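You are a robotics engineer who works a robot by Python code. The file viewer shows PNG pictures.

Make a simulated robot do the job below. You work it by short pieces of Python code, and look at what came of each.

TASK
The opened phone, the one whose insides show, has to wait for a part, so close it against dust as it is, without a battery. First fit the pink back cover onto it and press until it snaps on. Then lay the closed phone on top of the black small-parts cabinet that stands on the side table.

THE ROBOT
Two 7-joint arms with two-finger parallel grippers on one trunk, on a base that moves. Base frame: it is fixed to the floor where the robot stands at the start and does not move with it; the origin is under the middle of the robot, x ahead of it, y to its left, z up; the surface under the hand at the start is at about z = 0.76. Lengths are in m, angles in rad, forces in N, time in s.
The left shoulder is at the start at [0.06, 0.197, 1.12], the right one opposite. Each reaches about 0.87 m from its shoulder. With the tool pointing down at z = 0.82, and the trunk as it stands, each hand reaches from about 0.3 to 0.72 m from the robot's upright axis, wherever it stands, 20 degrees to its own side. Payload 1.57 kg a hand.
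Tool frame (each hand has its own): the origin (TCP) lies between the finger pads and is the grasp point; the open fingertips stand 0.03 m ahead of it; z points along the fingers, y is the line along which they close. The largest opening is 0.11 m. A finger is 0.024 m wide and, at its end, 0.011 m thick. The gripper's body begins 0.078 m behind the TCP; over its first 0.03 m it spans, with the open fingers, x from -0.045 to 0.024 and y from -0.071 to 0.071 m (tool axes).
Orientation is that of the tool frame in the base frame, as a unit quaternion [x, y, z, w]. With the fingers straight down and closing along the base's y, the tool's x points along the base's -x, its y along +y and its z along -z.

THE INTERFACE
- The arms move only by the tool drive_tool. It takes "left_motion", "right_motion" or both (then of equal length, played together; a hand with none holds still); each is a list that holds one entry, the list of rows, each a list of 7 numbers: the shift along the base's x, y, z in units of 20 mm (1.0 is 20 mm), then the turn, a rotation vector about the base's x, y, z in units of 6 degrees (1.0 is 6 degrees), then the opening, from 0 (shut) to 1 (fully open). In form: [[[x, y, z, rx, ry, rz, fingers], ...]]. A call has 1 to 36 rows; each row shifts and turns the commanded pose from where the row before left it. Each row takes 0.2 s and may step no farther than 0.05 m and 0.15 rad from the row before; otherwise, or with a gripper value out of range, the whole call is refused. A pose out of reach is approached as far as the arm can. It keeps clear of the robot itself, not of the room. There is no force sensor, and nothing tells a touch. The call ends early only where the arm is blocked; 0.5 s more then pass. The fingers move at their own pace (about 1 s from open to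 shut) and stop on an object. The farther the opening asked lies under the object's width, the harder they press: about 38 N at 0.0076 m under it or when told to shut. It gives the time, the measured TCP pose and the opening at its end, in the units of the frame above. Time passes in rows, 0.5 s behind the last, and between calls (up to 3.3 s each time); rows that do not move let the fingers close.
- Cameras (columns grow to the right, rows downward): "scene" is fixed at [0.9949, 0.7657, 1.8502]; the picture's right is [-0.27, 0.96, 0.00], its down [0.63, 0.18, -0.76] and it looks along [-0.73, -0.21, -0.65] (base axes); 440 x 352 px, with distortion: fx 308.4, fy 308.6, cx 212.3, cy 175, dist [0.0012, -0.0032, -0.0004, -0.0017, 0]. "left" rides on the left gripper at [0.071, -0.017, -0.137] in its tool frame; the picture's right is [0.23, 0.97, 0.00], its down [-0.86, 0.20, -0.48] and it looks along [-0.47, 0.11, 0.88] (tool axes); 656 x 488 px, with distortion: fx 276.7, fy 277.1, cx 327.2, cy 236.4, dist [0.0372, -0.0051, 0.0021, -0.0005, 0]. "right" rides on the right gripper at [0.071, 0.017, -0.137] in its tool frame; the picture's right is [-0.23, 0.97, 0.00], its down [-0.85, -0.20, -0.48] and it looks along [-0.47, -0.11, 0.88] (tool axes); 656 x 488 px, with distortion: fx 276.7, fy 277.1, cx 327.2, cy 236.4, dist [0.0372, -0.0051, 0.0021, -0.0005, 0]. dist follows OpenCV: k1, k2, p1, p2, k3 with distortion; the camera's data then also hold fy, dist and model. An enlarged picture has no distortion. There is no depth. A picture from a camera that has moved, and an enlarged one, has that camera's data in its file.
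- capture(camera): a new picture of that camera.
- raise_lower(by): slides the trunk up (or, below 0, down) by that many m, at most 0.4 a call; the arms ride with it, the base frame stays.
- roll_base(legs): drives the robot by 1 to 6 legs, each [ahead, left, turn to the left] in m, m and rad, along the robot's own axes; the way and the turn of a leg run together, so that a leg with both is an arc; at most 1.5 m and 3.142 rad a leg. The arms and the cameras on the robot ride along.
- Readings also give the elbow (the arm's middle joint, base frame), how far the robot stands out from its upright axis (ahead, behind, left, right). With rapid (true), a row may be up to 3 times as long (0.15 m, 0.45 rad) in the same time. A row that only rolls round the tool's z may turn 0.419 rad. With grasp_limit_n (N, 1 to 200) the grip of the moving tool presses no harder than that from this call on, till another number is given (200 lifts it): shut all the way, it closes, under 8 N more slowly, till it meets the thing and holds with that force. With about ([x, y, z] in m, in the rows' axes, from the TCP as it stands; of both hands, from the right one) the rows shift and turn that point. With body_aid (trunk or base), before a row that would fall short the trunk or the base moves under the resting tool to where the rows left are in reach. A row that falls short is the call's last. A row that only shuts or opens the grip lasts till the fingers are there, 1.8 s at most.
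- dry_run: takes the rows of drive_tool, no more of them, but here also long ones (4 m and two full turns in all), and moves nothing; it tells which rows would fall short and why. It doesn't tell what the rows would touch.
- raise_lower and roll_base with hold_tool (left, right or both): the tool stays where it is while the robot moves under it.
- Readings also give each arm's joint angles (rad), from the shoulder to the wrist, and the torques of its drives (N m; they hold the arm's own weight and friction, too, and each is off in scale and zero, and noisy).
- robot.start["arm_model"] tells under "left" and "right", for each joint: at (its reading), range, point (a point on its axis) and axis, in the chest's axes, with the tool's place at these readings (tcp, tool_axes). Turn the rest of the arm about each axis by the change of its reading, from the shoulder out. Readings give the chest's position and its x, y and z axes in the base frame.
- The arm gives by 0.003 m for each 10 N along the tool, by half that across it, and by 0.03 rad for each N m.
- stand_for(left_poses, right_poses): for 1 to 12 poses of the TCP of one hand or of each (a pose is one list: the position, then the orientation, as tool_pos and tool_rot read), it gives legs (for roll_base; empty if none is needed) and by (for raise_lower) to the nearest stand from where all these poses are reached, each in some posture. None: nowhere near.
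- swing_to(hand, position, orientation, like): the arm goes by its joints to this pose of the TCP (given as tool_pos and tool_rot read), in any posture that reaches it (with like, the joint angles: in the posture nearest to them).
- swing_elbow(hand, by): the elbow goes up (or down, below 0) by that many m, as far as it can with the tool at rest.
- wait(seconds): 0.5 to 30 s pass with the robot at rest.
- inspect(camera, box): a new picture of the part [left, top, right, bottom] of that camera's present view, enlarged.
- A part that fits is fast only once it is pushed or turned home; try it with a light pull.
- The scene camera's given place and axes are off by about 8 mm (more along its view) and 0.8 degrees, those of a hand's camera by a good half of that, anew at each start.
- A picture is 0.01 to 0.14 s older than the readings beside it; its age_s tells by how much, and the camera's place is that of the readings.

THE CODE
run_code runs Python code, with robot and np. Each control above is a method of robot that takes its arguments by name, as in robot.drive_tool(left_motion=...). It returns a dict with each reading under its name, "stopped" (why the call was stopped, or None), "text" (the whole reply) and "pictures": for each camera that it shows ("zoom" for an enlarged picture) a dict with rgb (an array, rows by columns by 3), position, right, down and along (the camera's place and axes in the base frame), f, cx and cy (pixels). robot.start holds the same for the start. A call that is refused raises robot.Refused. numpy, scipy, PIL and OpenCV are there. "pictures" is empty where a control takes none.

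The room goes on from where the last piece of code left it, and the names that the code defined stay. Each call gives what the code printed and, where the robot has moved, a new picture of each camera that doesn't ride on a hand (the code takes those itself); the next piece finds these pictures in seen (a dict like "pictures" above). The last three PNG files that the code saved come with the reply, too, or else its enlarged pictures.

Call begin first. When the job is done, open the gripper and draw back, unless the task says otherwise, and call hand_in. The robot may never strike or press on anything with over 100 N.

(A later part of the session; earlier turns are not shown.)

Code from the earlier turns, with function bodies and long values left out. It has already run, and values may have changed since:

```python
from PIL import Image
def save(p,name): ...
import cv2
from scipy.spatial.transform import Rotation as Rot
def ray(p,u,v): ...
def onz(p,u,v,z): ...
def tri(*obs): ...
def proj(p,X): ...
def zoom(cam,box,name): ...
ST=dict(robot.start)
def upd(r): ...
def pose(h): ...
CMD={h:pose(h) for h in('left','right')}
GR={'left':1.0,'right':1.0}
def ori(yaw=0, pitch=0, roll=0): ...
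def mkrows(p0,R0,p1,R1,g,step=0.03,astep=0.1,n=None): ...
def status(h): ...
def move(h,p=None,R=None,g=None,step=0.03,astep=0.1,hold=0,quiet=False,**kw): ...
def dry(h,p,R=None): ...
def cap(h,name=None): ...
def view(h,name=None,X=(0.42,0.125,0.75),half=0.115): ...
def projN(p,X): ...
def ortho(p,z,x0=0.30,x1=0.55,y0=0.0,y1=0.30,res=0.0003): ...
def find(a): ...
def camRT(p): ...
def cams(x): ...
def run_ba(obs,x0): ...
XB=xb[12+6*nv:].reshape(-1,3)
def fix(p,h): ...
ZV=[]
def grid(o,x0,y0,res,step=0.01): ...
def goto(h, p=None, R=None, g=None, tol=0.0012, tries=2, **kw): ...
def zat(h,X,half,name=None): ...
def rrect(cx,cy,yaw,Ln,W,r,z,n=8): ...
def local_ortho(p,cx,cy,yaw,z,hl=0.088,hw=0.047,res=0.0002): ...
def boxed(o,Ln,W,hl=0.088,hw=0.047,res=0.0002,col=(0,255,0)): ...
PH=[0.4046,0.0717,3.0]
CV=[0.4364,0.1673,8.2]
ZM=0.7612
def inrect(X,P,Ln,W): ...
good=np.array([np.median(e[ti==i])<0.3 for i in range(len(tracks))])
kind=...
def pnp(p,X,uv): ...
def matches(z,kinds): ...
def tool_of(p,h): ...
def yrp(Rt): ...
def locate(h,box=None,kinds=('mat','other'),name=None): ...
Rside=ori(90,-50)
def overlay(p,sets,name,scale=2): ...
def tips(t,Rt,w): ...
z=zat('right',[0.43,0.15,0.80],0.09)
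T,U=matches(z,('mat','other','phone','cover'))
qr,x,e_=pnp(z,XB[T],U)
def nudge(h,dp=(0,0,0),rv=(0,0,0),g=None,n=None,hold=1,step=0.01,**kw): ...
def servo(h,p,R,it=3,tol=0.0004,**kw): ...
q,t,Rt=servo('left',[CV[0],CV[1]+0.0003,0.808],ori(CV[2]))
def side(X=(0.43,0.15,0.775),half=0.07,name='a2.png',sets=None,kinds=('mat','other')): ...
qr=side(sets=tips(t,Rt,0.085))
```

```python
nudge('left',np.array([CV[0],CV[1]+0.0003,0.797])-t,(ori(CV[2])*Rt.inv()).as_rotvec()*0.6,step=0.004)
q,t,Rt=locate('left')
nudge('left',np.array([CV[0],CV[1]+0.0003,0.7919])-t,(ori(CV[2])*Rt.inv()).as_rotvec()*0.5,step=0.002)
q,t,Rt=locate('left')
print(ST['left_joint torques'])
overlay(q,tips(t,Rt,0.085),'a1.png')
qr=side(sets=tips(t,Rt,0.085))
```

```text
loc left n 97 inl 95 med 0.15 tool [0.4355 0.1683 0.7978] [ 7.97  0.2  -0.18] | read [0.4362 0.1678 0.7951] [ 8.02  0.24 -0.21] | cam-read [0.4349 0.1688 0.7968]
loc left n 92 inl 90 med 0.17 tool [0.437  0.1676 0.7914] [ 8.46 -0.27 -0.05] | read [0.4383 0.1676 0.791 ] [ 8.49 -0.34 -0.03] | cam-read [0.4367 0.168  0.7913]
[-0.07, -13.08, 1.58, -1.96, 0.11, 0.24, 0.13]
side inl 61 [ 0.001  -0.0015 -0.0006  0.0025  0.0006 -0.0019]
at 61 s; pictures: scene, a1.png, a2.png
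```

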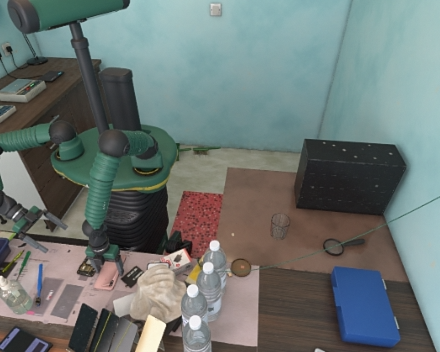

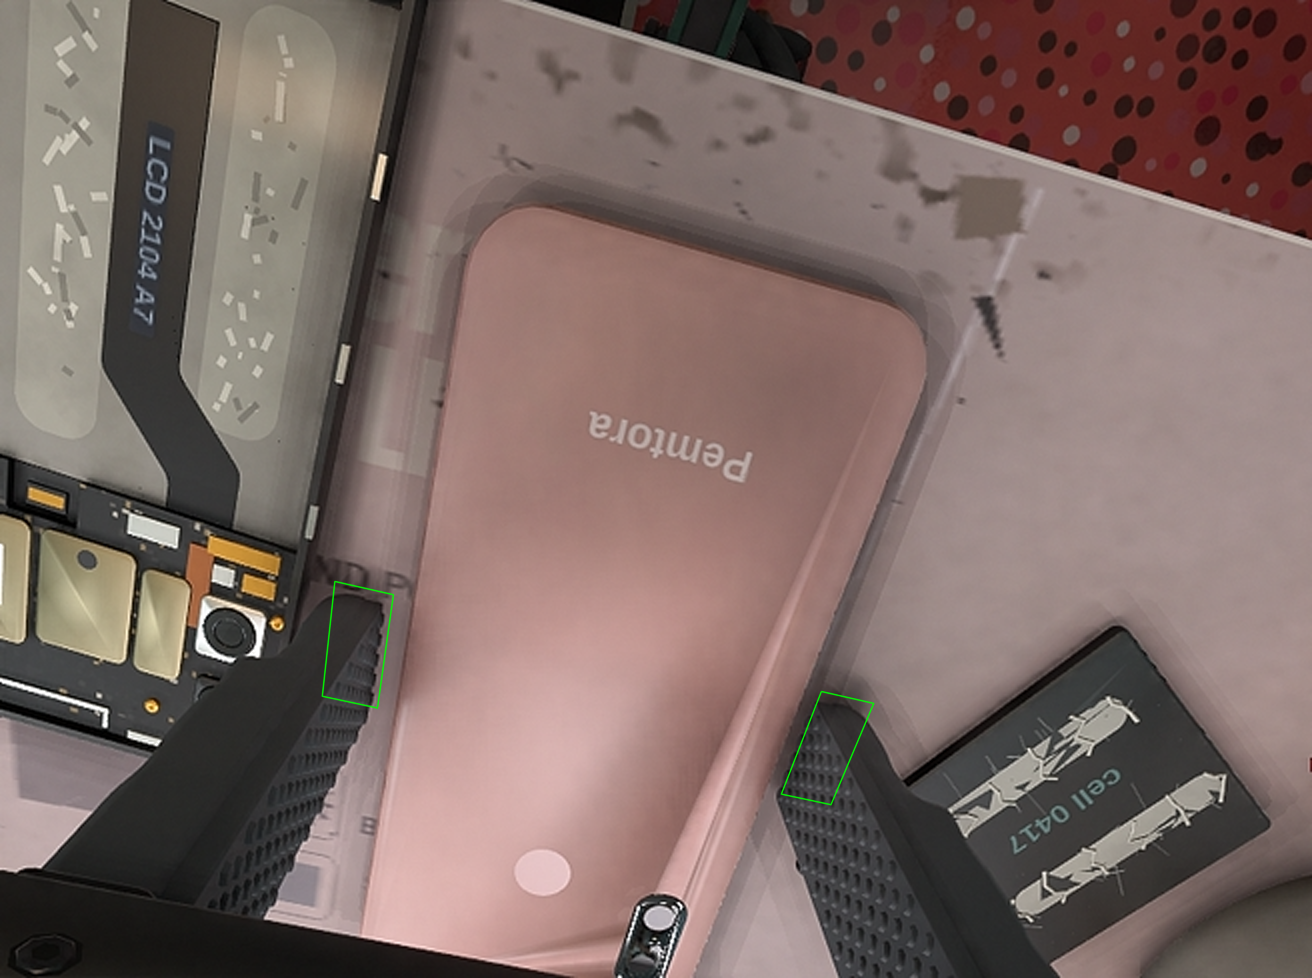

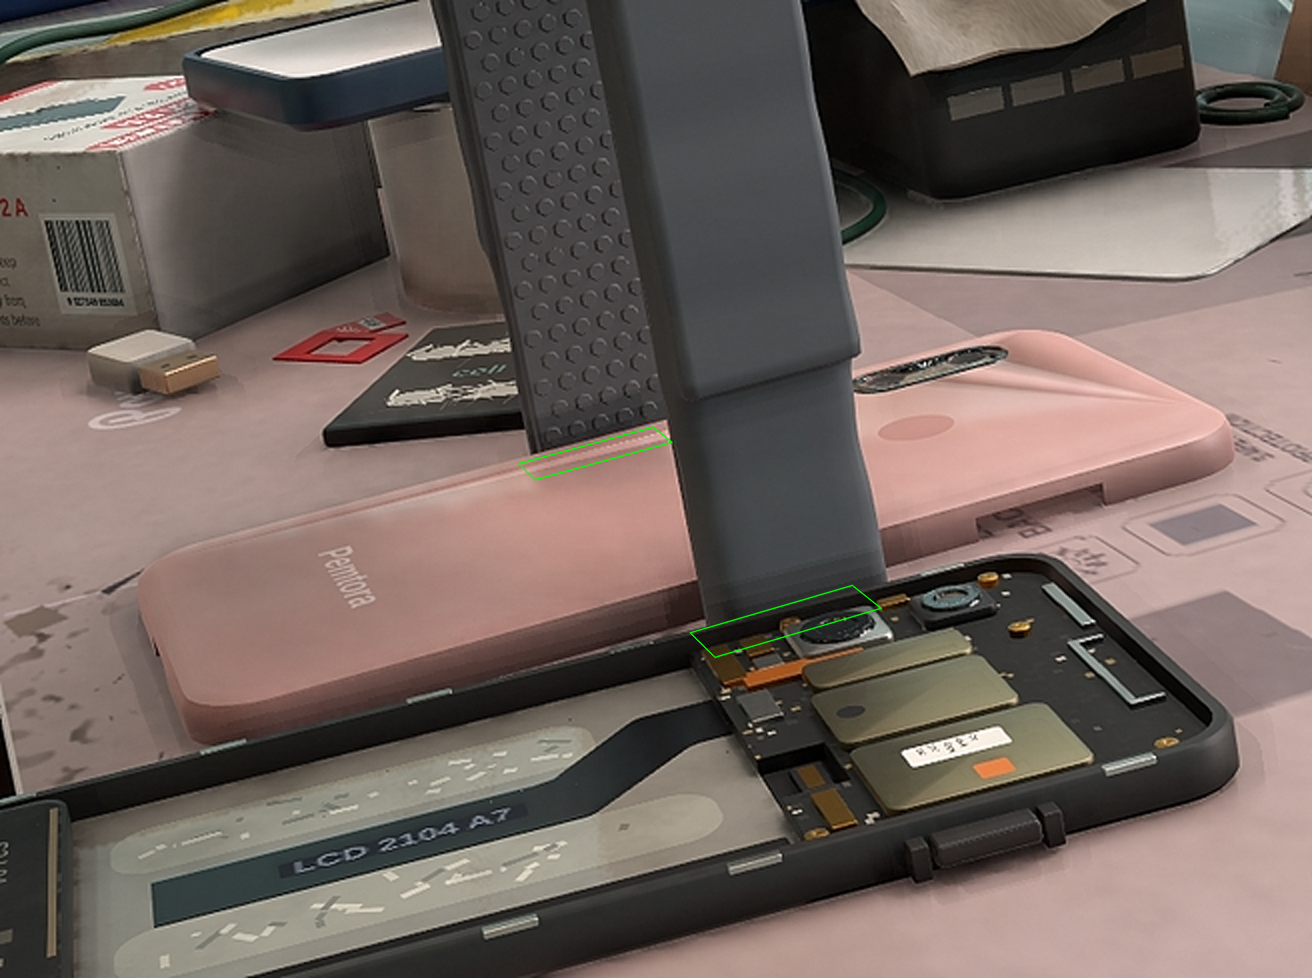

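```python
r=nudge('left',g=0.0,n=1,hold=6,grasp_limit_n=12)
print(ST['left_grip_width'])
q0,t0,Rt0=locate('left',name='g0.png')
r=nudge('left',(0,0,0.025),step=0.004)
print(ST['left_grip_width'])
q,t,Rt=locate('left')
def cover_sets(t,Rt,rel):
    # rel: (Rrel, trel) cover frame in tool frame ; cover frame origin at centre of its lower rim
    Rc=Rt*rel[0]; tc=t+Rt.apply(rel[1])
    return [(tc+Rc.apply(rrect(0,0,0,0.156,0.0748,0.0125,z)),c) for z,c in((0,(0,0,255)),(0.0058,(0,255,0)))],tc,Rc
REL=(Rt0.inv()*Rot.from_euler('z',CV[2],degrees=True),Rt0.inv().apply(np.array([CV[0],CV[1],ZM])-t0))
print(REL[1],REL[0].as_euler('ZYX',degrees=True))
sets,tc,Rc=cover_sets(t,Rt,REL)
overlay(q,sets,'a1.png'); qr=side(sets=sets,half=0.08)
```

```text
0.0768
loc left n 99 inl 96 med 0.19 tool [0.4372 0.1681 0.7912] [ 8.44 -0.19  0.03] | read [0.4386 0.1681 0.7908] [ 8.38 -0.24  0.1 ] | cam-read [0.4365 0.1686 0.7895]
0.0768
loc left n 100 inl 99 med 0.15 tool [0.4367 0.1675 0.8158] [ 8.4  -0.2   0.07] | read [0.439  0.1668 0.8161] [ 8.38 -0.24  0.1 ] | cam-read [0.437  0.1679 0.8146]
[ 0.001  -0.0007  0.03  ] [-179.761    -0.1934  179.9678]
side inl 94 [ 0.0008 -0.0015 -0.0007  0.0031  0.0001 -0.0022]
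at 65 s; pictures: scene, g0.png, a1.png, a2.png
```

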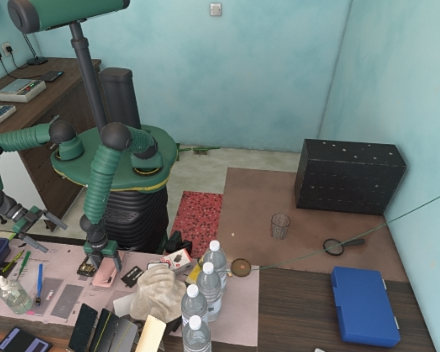

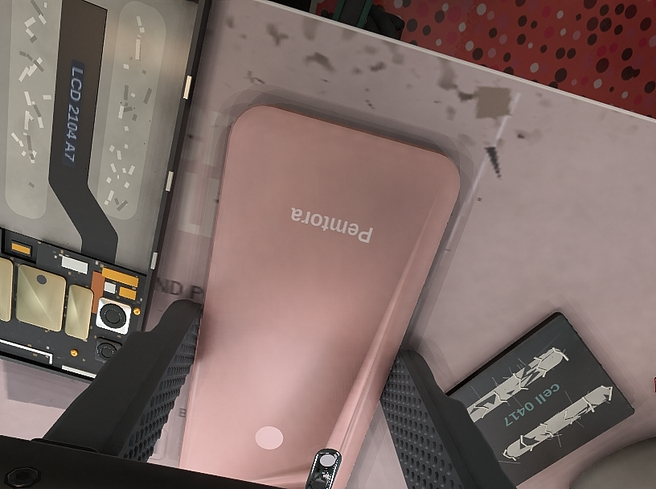

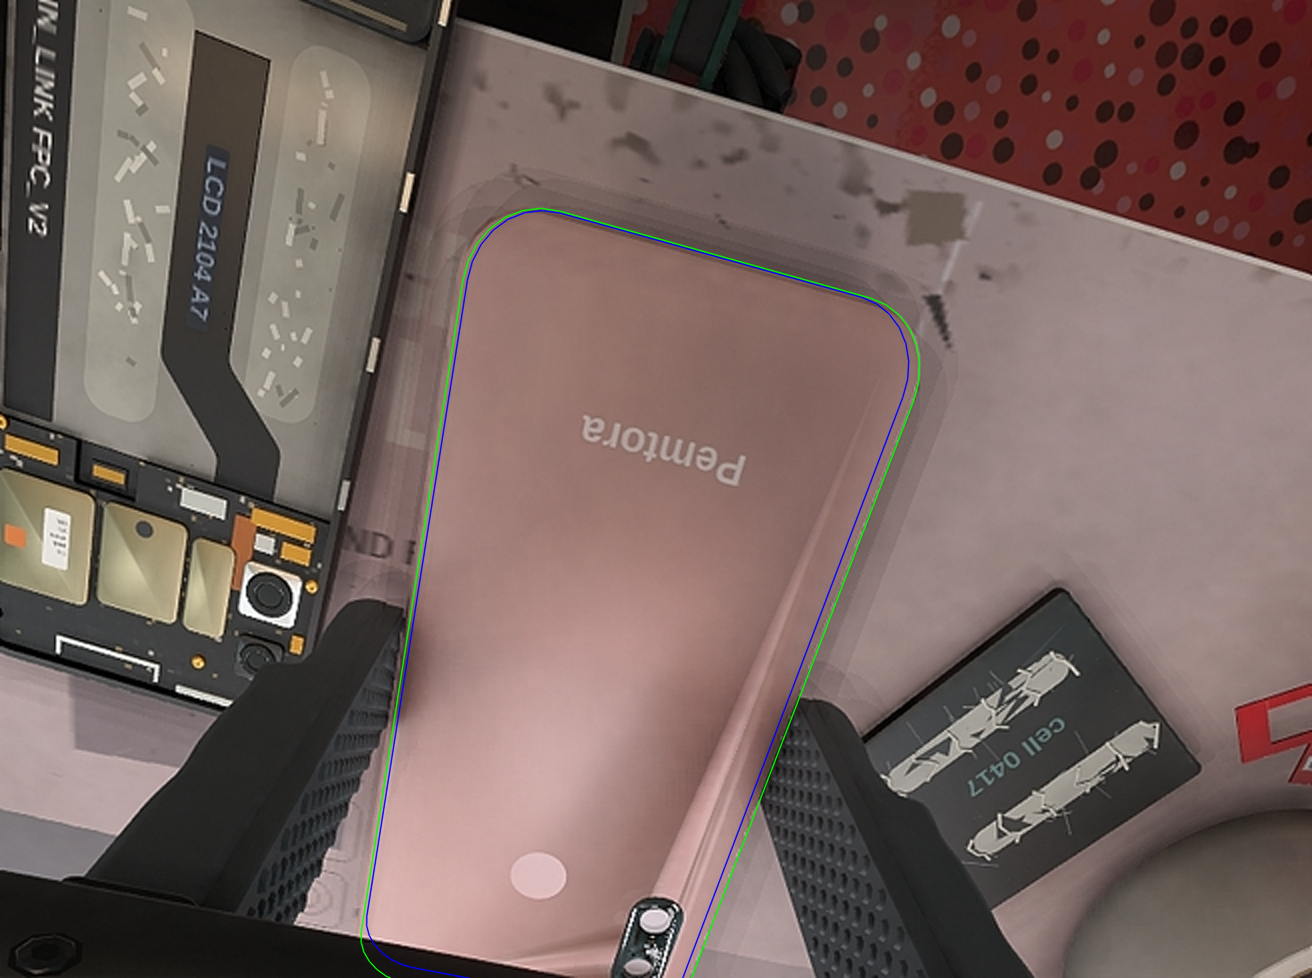

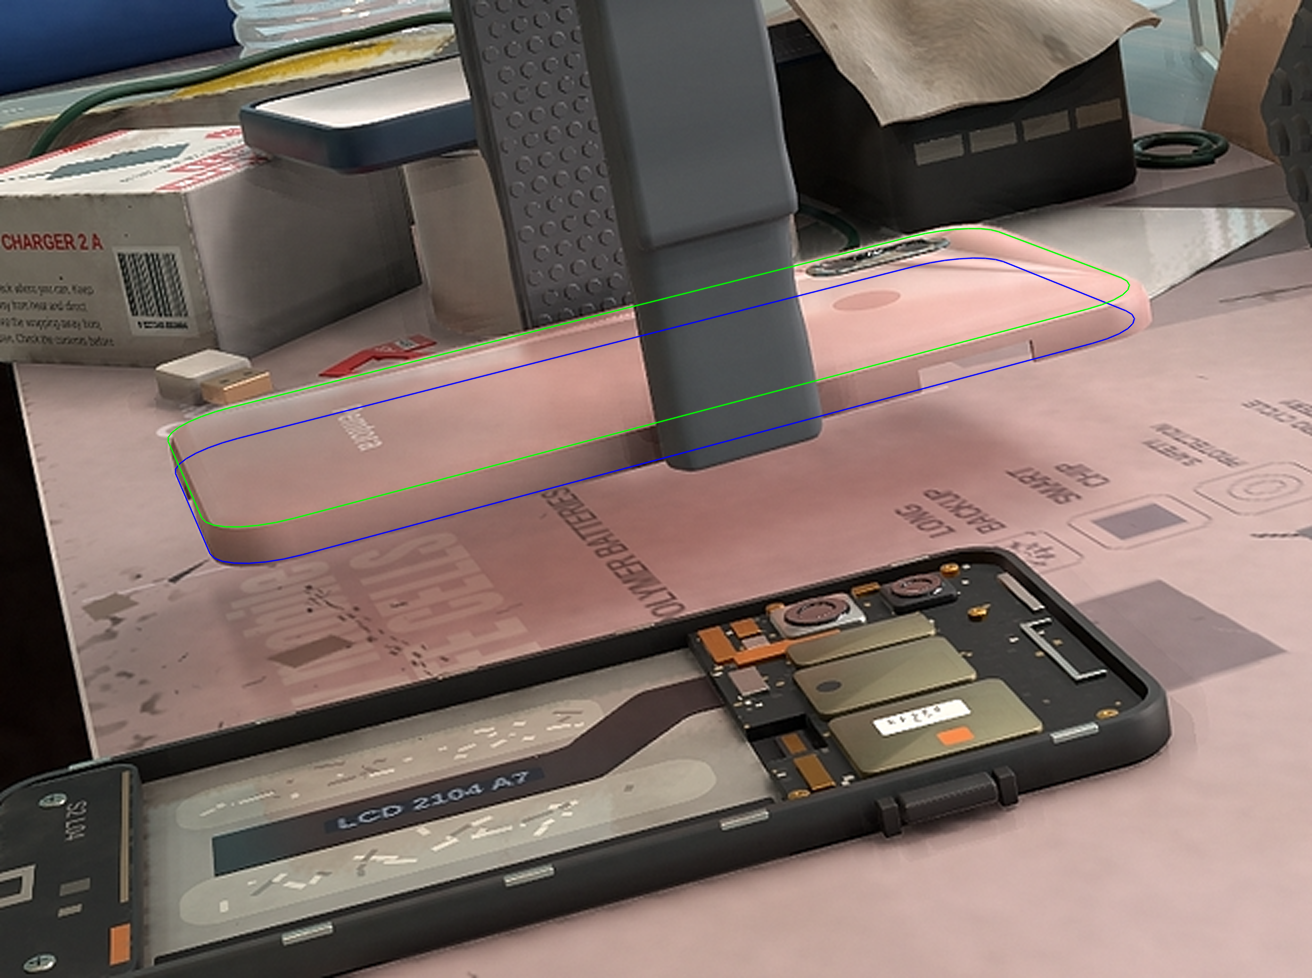

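```python
def ortho6(p,tc,Rc,z,hl=0.088,hw=0.047,res=0.0002):
    a=np.arange(-hl,hl,res);b=np.arange(-hw,hw,res);A,B=np.meshgrid(a,b,indexing='ij')
    X=np.stack([A,B,np.full(A.shape,z)],-1)@Rc.as_matrix().T+tc
    uv=projN(p,X).astype(np.float32)
    return cv2.remap(np.asarray(p['rgb']),uv[...,0],uv[...,1],cv2.INTER_CUBIC)
cvt=np.array([CV[0],CV[1],ZM]); cvR=Rot.from_euler('z',CV[2],degrees=True)
print('logo z',XB[(kind=='cover')&good&(XB[:,0]<0.395),2]-ZM)
ZT=0.0068
ref=ortho6(ZV[7],cvt,cvR,ZT)
cur=ortho6(q,tc,Rc,ZT); cur2=ortho6(qr,tc,Rc,ZT); ref2=ortho6(ZV[5],cvt,cvR,ZT)
def hp(o):
    g=cv2.cvtColor(o,cv2.COLOR_RGB2GRAY).astype(np.float32); return cv2.GaussianBlur(g,(0,0),1)-cv2.GaussianBlur(g,(0,0),8)
def gm(o):
    g=cv2.GaussianBlur(o.astype(np.float32),(0,0),1.5); return np.sqrt((cv2.Sobel(g,cv2.CV_32F,1,0)**2+cv2.Sobel(g,cv2.CV_32F,0,1)**2).sum(-1))
def shift(a,b,box,f=hp,s=25):
    r0,r1,c0,c1=box; A=f(a)[r0:r1,c0:c1]; B=f(b)[r0-s:r1+s,c0-s:c1+s]
    M=cv2.matchTemplate(B,A,cv2.TM_CCOEFF_NORMED); i,j=np.unravel_index(M.argmax(),M.shape)
    sub=lambda m,c,p_:(m-p_)/(2*(m-2*c+p_))
    try: di=sub(M[i-1,j],M[i,j],M[i+1,j]);dj=sub(M[i,j-1],M[i,j],M[i,j+1])
    except: di=dj=0
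    return np.array([(i+di-s)*0.2,(j+dj-s)*0.2,M.max()])
for nm,o in(('left',cur),('right',cur2),('ref2',ref2)):
    print(nm,'logo',shift(ref,o,(170,220,155,318)),'circle',shift(ref,o,(603,680,186,264),gm))
Image.fromarray(np.hstack([boxed(o,0.156,0.0748) for o in(ref,cur,cur2,ref2)])).save('o.png')
```

```text
logo z [0.0068 0.0067 0.0067 0.0068 0.0068 0.0067 0.0067 0.0067 0.0068 0.0067
 0.0067 0.0067 0.0067 0.0068 0.0069 0.0068 0.0067 0.0067 0.0067 0.0068
 0.0067 0.0067 0.0068 0.0067 0.0068 0.0067 0.0067 0.0067 0.0067 0.0068
 0.0068 0.0068 0.0067 0.0067 0.0001 0.0068 0.0067 0.0067 0.0067 0.0067
 0.0067 0.0067]
left logo [ 0.9538 -0.397   0.9818] circle [ 0.9181 -0.2089  0.7728]
right logo [ 0.9825 -0.2306  0.7885] circle [ 0.9946 -0.3678  0.6236]
ref2 logo [-0.0055 -0.0187  0.9911] circle [-0.0251 -0.0234  0.7692]
at 65 s; pictures: o.png
```

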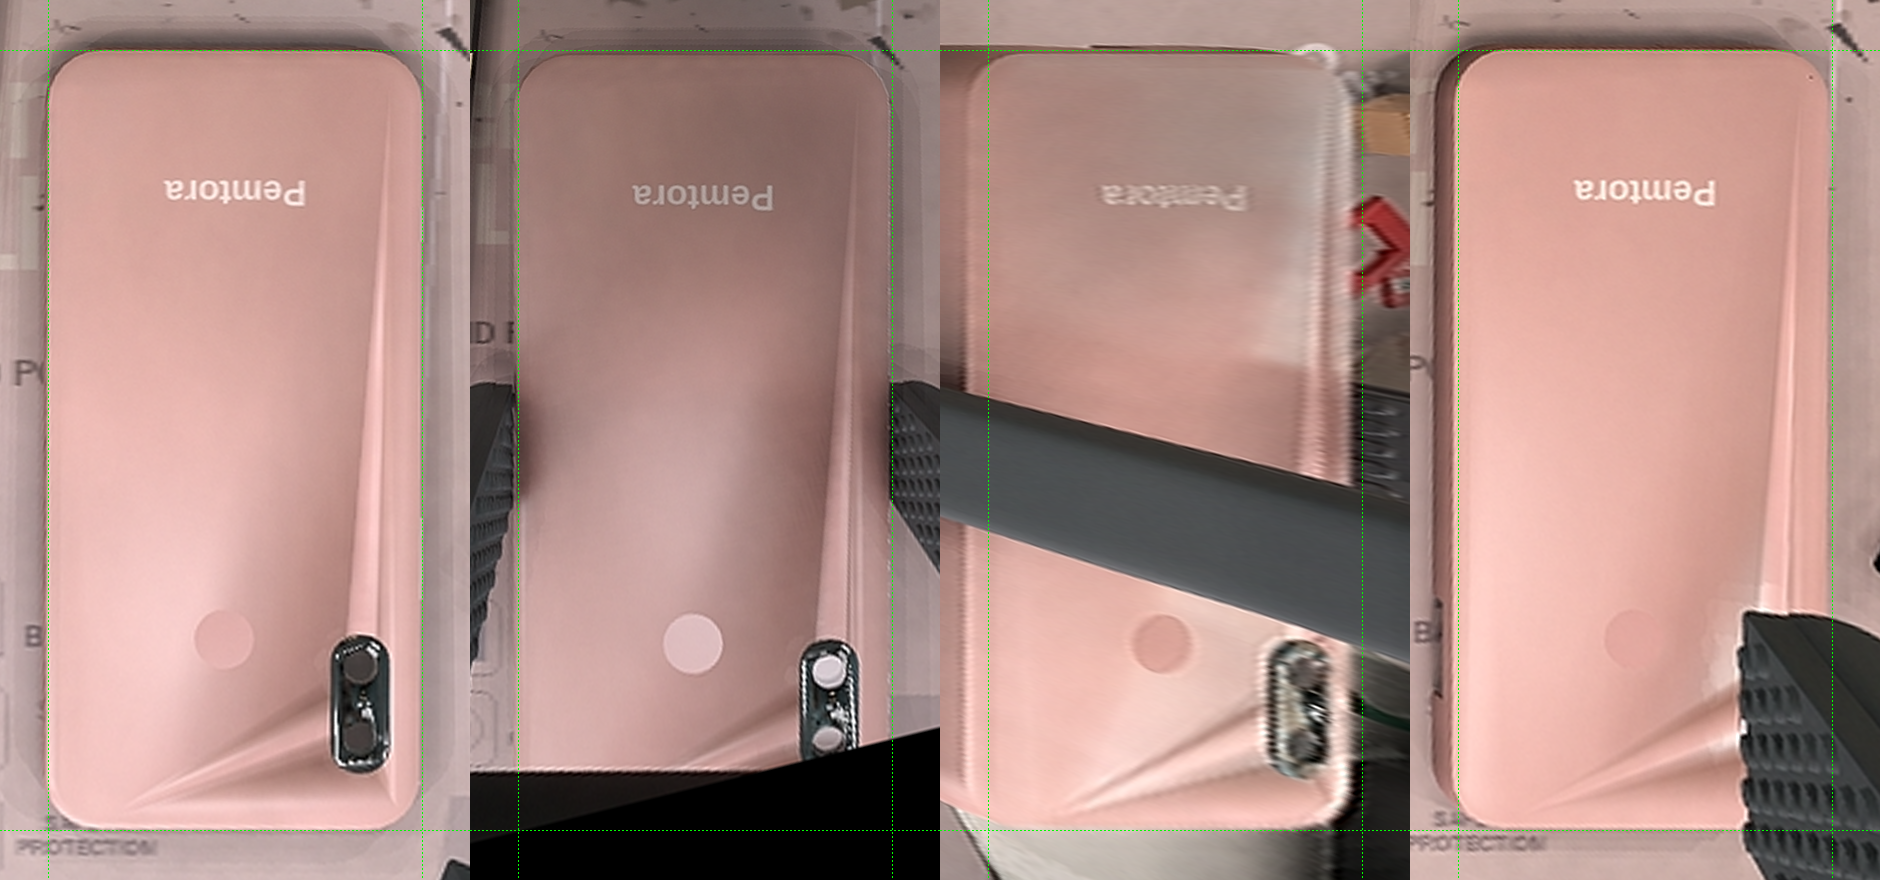

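```python
tc2=tc+Rc.apply([0.00096,-0.0003,0]); Rc2=Rc*Rot.from_euler('z',0.08,degrees=True)
REL=(Rt.inv()*Rc2,Rt.inv().apply(tc2-t))
T,U=matches(q,('phone',)); print('phone residual px',np.median(projN(q,XB[T])-U,0),len(T))
pht=np.array([PH[0],PH[1],ZM]); phR=Rot.from_euler('z',PH[2],degrees=True)
ims=[]
for i in (0,2,4,10):
    o=boxed(ortho6(ZV[i],pht,phR,0.006,0.082,0.041,0.0001),0.151,0.071,0.082,0.041,0.0001)
    o=np.clip(255*(o/255.)**0.6,0,255).astype(np.uint8)
    ims.append(np.vstack([o[:260],o[-260:]]))
Image.fromarray(np.vstack([np.hstack(ims[:2]),np.hstack(ims[2:])])).save('o.png')
def tool_for(zb,P=None):
    P=PH if P is None else P
    Rc=Rot.from_euler('z',P[2],degrees=True); Rt=Rc*REL[0].inv()
    return np.array([P[0],P[1],ZM+zb])-Rt.apply(REL[1]),Rt
p_,R_=tool_for(0.022)
nudge('left',p_-t,(R_*Rt.inv()).as_rotvec(),step=0.012)
q,t,Rt=locate('left')
p_,R_=tool_for(0.014)
nudge('left',p_-t,(R_*Rt.inv()).as_rotvec()*0.7,step=0.004)
q,t,Rt=locate('left')
def show(half=0.075):
    sets,tc,Rc=cover_sets(t,Rt,REL)
    print('cover rel phone mm',phR.inv().apply(tc-pht)*1000,(phR.inv()*Rc).as_euler('ZYX',degrees=True).round(2))
    overlay(q,sets,'a1.png'); return side(X=(0.405,0.06,0.77),sets=None,half=half)
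qr=show()
```

```text
phone residual px [-0.0266 -0.0612] 127
loc left n 84 inl 82 med 0.12 tool [0.4042 0.0752 0.8139] [ 3.45 -0.08  0.07] | read [0.4055 0.0746 0.8129] [ 3.09 -0.23 -0.12] | cam-read [0.4052 0.0742 0.8134]
loc left n 60 inl 59 med 0.15 tool [0.4054 0.0725 0.8062] [ 2.97 -0.11 -0.29] | read [0.4062 0.0712 0.8041] [ 2.98 -0.11 -0.35] | cam-read [0.405  0.0713 0.8039]
cover rel phone mm [ 0.8758 -0.4575 15.0181] [-0.19  0.08 -0.32]
side inl 69 [ 0.0008 -0.0015 -0.0007  0.003  -0.     -0.002 ]
at 68 s; pictures: scene, o.png, a1.png, a2.png
```

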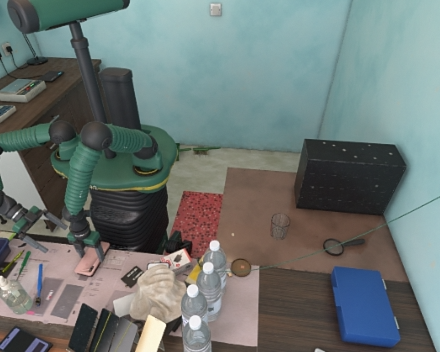

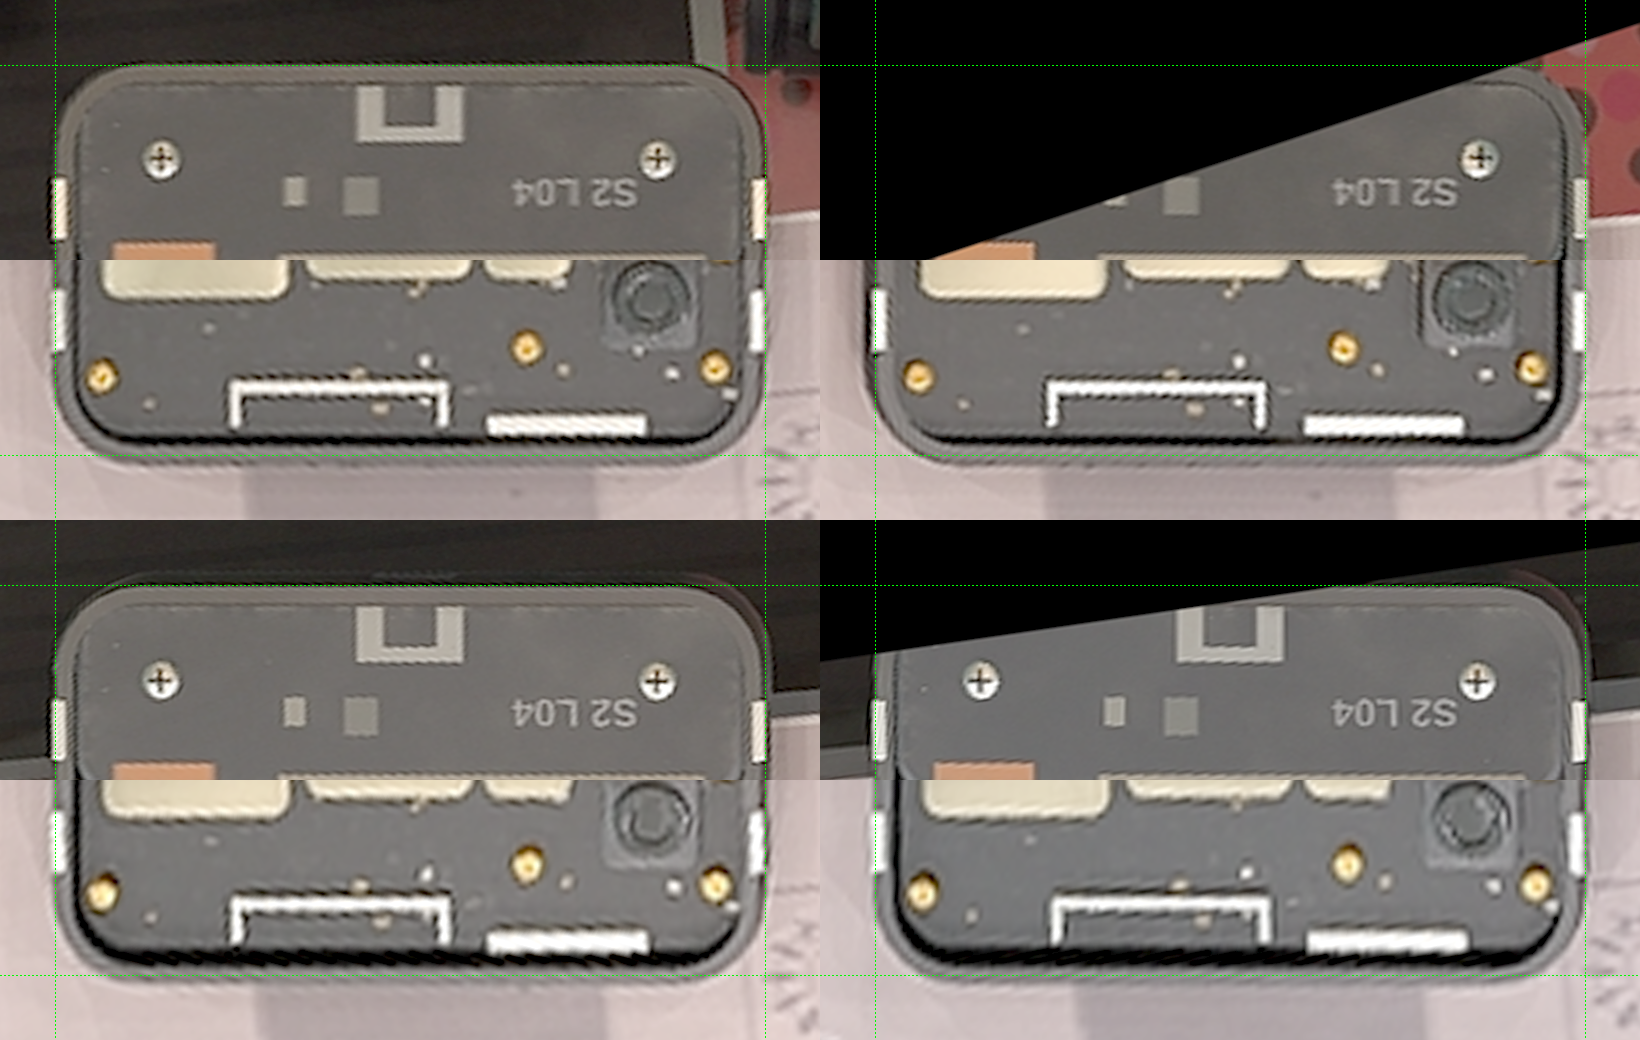

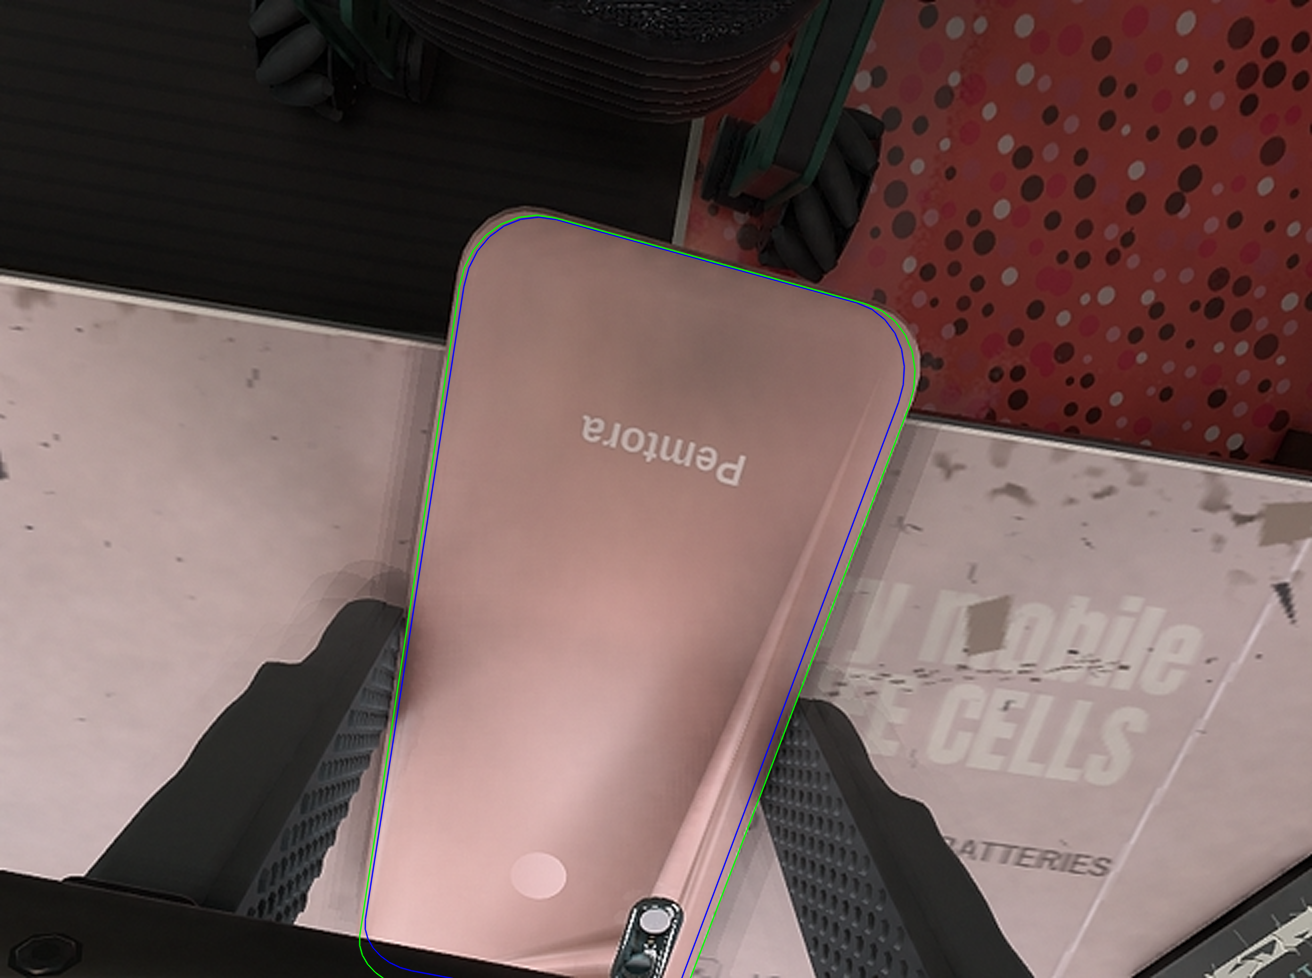

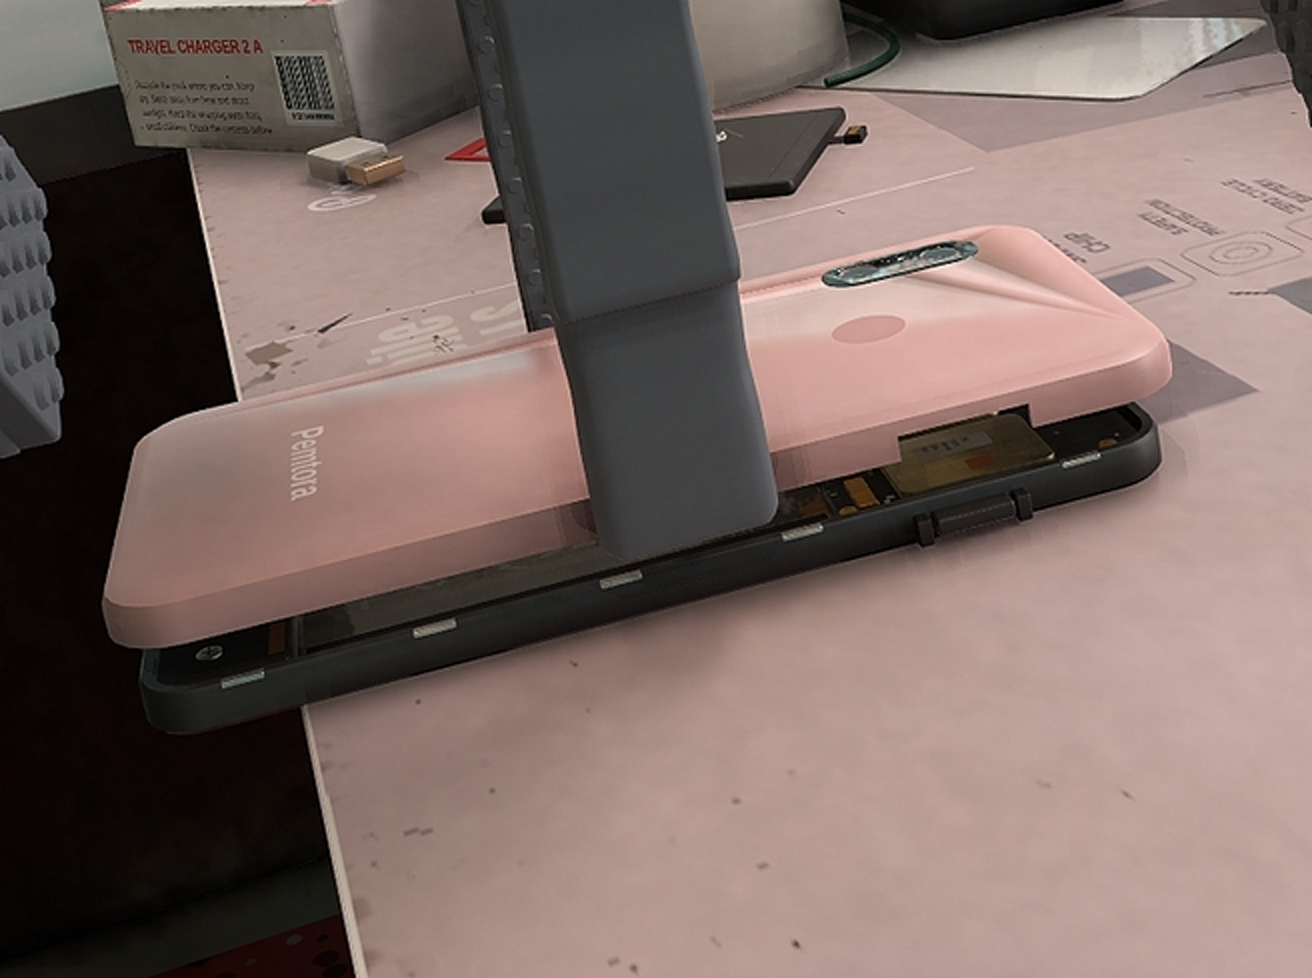

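```python
PH=[0.4049,0.07162,3.0]; pht=np.array([PH[0],PH[1],ZM])
sets,tc,Rc=cover_sets(t,Rt,REL)
z=zat('left',tc+Rc.apply([-0.06,0,0.005]),0.035); z.update({k:q[k] for k in('position','right','down','along')})
o=boxed(ortho6(z,tc,Rc,0.0058,0.082,0.041,0.0001),0.156,0.0748,0.082,0.041,0.0001)[:400]
o2=boxed(ortho6(ZV[7],cvt,cvR,0.0058,0.082,0.041,0.0001),0.156,0.0748,0.082,0.041,0.0001)
o3=boxed(ortho6(ZV[4],cvt,cvR,0.0058,0.082,0.041,0.0001),0.156,0.0748,0.082,0.041,0.0001)
Image.fromarray(np.vstack([np.hstack([o,o2[:400]]),np.hstack([o3[-400:],o2[-400:]])])).save('o.png')
phs=[(pht+phR.apply(rrect(0,0,0,0.1516,0.071,0.0095,zz)),(255,255,0)) for zz in(0,0.0064)]
sets=[(tc+Rc.apply(rrect(0,0,0,0.1565,0.0756,0.011,zz)),c) for zz,c in((0,(0,0,255)),(0.0058,(0,255,0)))]
overlay(qr,sets+phs,'a2.png',3); Image.open('a2.png').rotate(180).crop((100,250,1900,1200)).save('a2.png')
```

```text
at 68 s; pictures: o.png, a2.png
```

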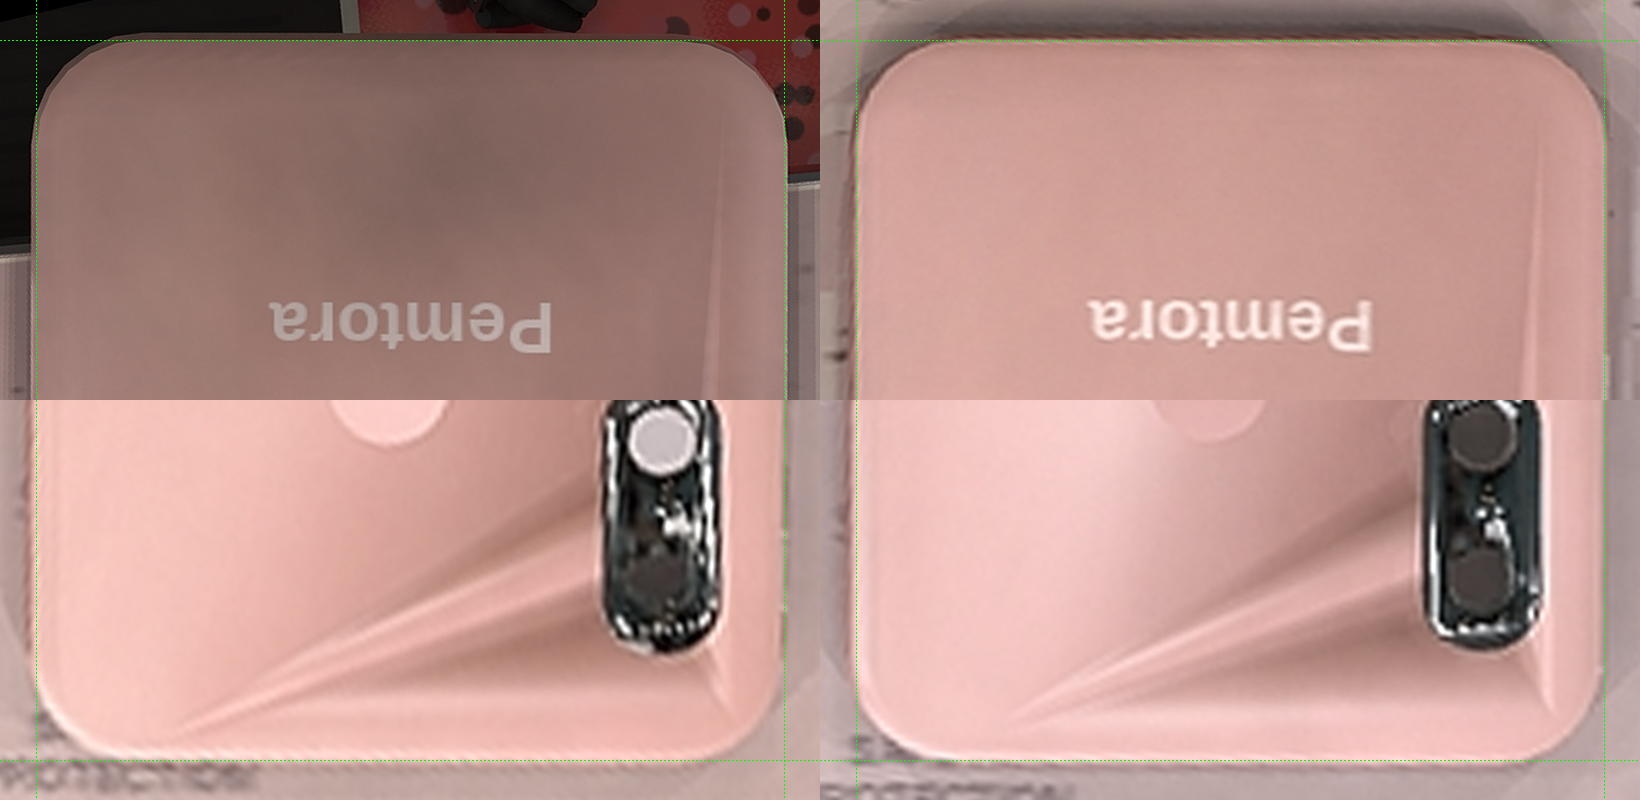

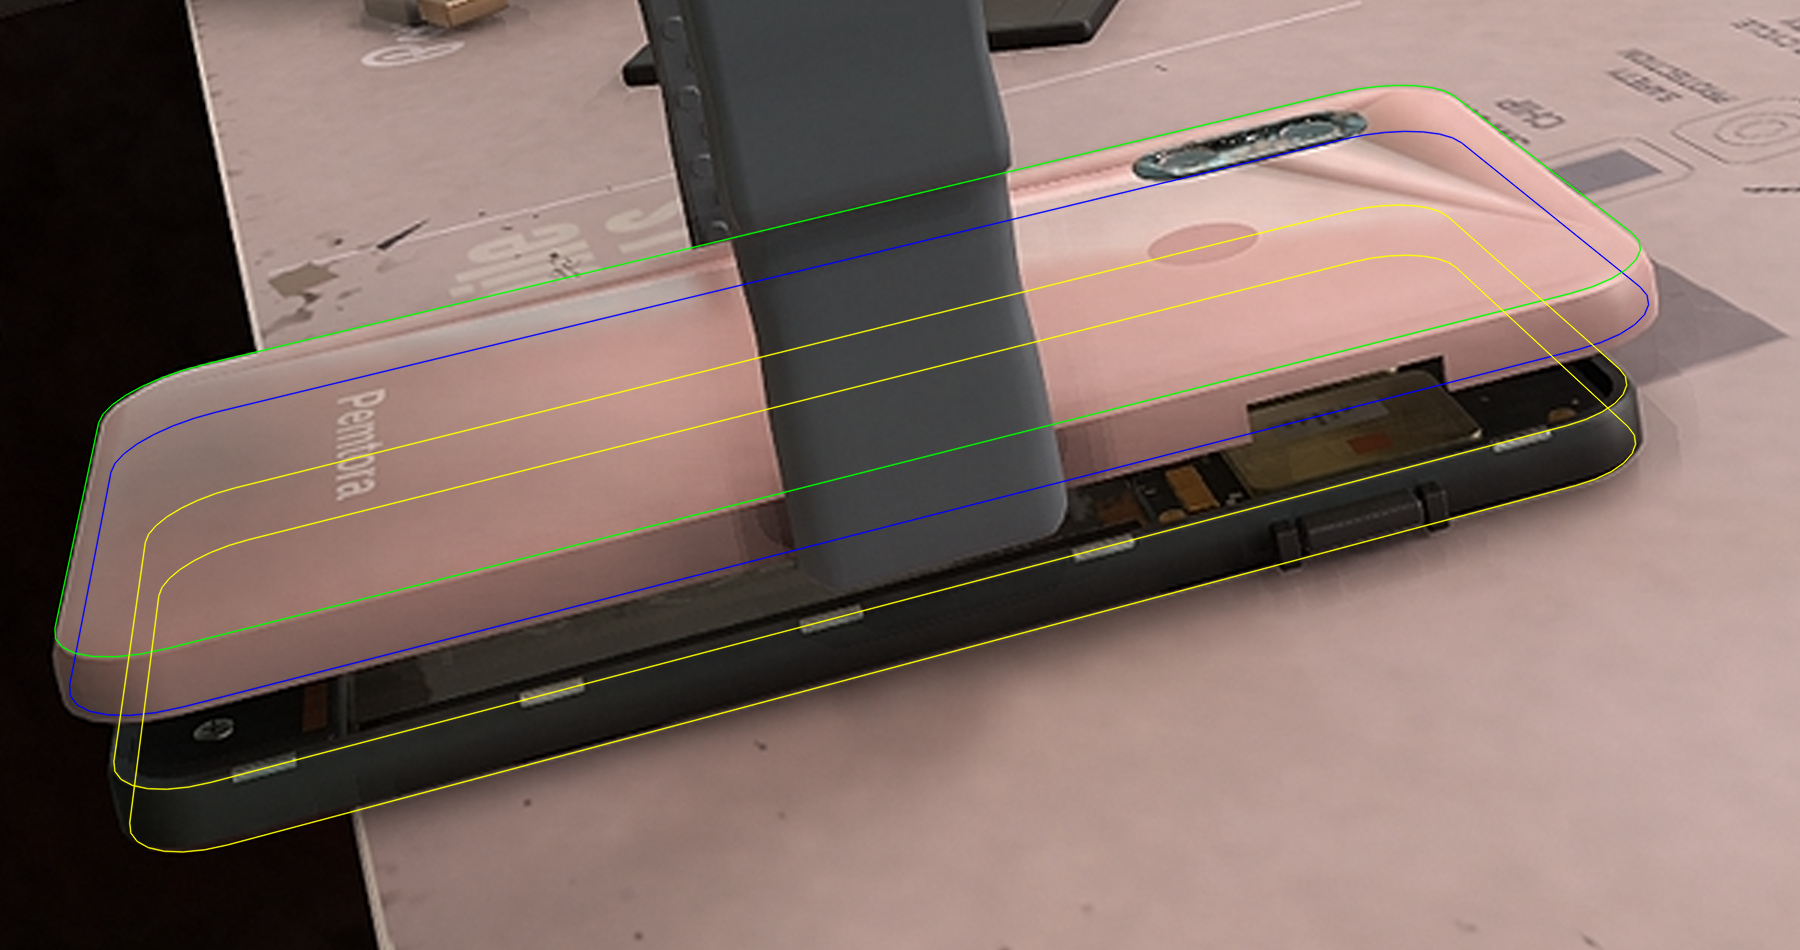

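```python
def rel():
    sets,tc,Rc=cover_sets(t,Rt,REL)
    print('   cover rel phone mm',(phR.inv().apply(tc-pht)*1000).round(2),(phR.inv()*Rc).as_euler('ZYX',degrees=True).round(2))
def align(zb,gp=0.8,gr=0.5,step=0.002):
    global q,t,Rt
    p_,R_=tool_for(zb); dp=p_-t; dp[:2]*=gp
    nudge('left',dp,(R_*Rt.inv()).as_rotvec()*gr,step=step)
    q,t,Rt=locate('left'); rel()
align(0.0115); align(0.0095); align(0.0085)
qr=show()
```

```text
loc left n 40 inl 39 med 0.13 tool [0.4045 0.0724 0.8017] [ 2.99 -0.04 -0.28] | read [0.4058 0.0712 0.8004] [ 2.98 -0.11 -0.35] | cam-read [0.4041 0.0725 0.8007]
   cover rel phone mm [-0.36 -0.34 10.49] [-0.17  0.16 -0.31]
loc left n 47 inl 47 med 0.15 tool [0.4045 0.0724 0.8004] [ 3.02 -0.38  0.39] | read [0.405  0.0711 0.798 ] [ 2.98 -0.47  0.45] | cam-read [0.4046 0.0723 0.7988]
   cover rel phone mm [-0.24 -0.01  9.15] [-0.14 -0.19  0.36]
loc left n 42 inl 42 med 0.14 tool [0.4043 0.0721 0.7996] [ 3.01 -0.38  0.38] | read [0.4047 0.071  0.7976] [ 2.98 -0.47  0.45] | cam-read [0.4042 0.0721 0.7984]
   cover rel phone mm [-0.46 -0.29  8.43] [-0.15 -0.19  0.35]
cover rel phone mm [-0.4624 -0.2916  8.4273] [-0.15 -0.19  0.35]
side inl 88 [ 0.0009 -0.0014 -0.0006  0.0027  0.0002 -0.0019]
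at 70 s; pictures: scene, a1.png, a2.png
```

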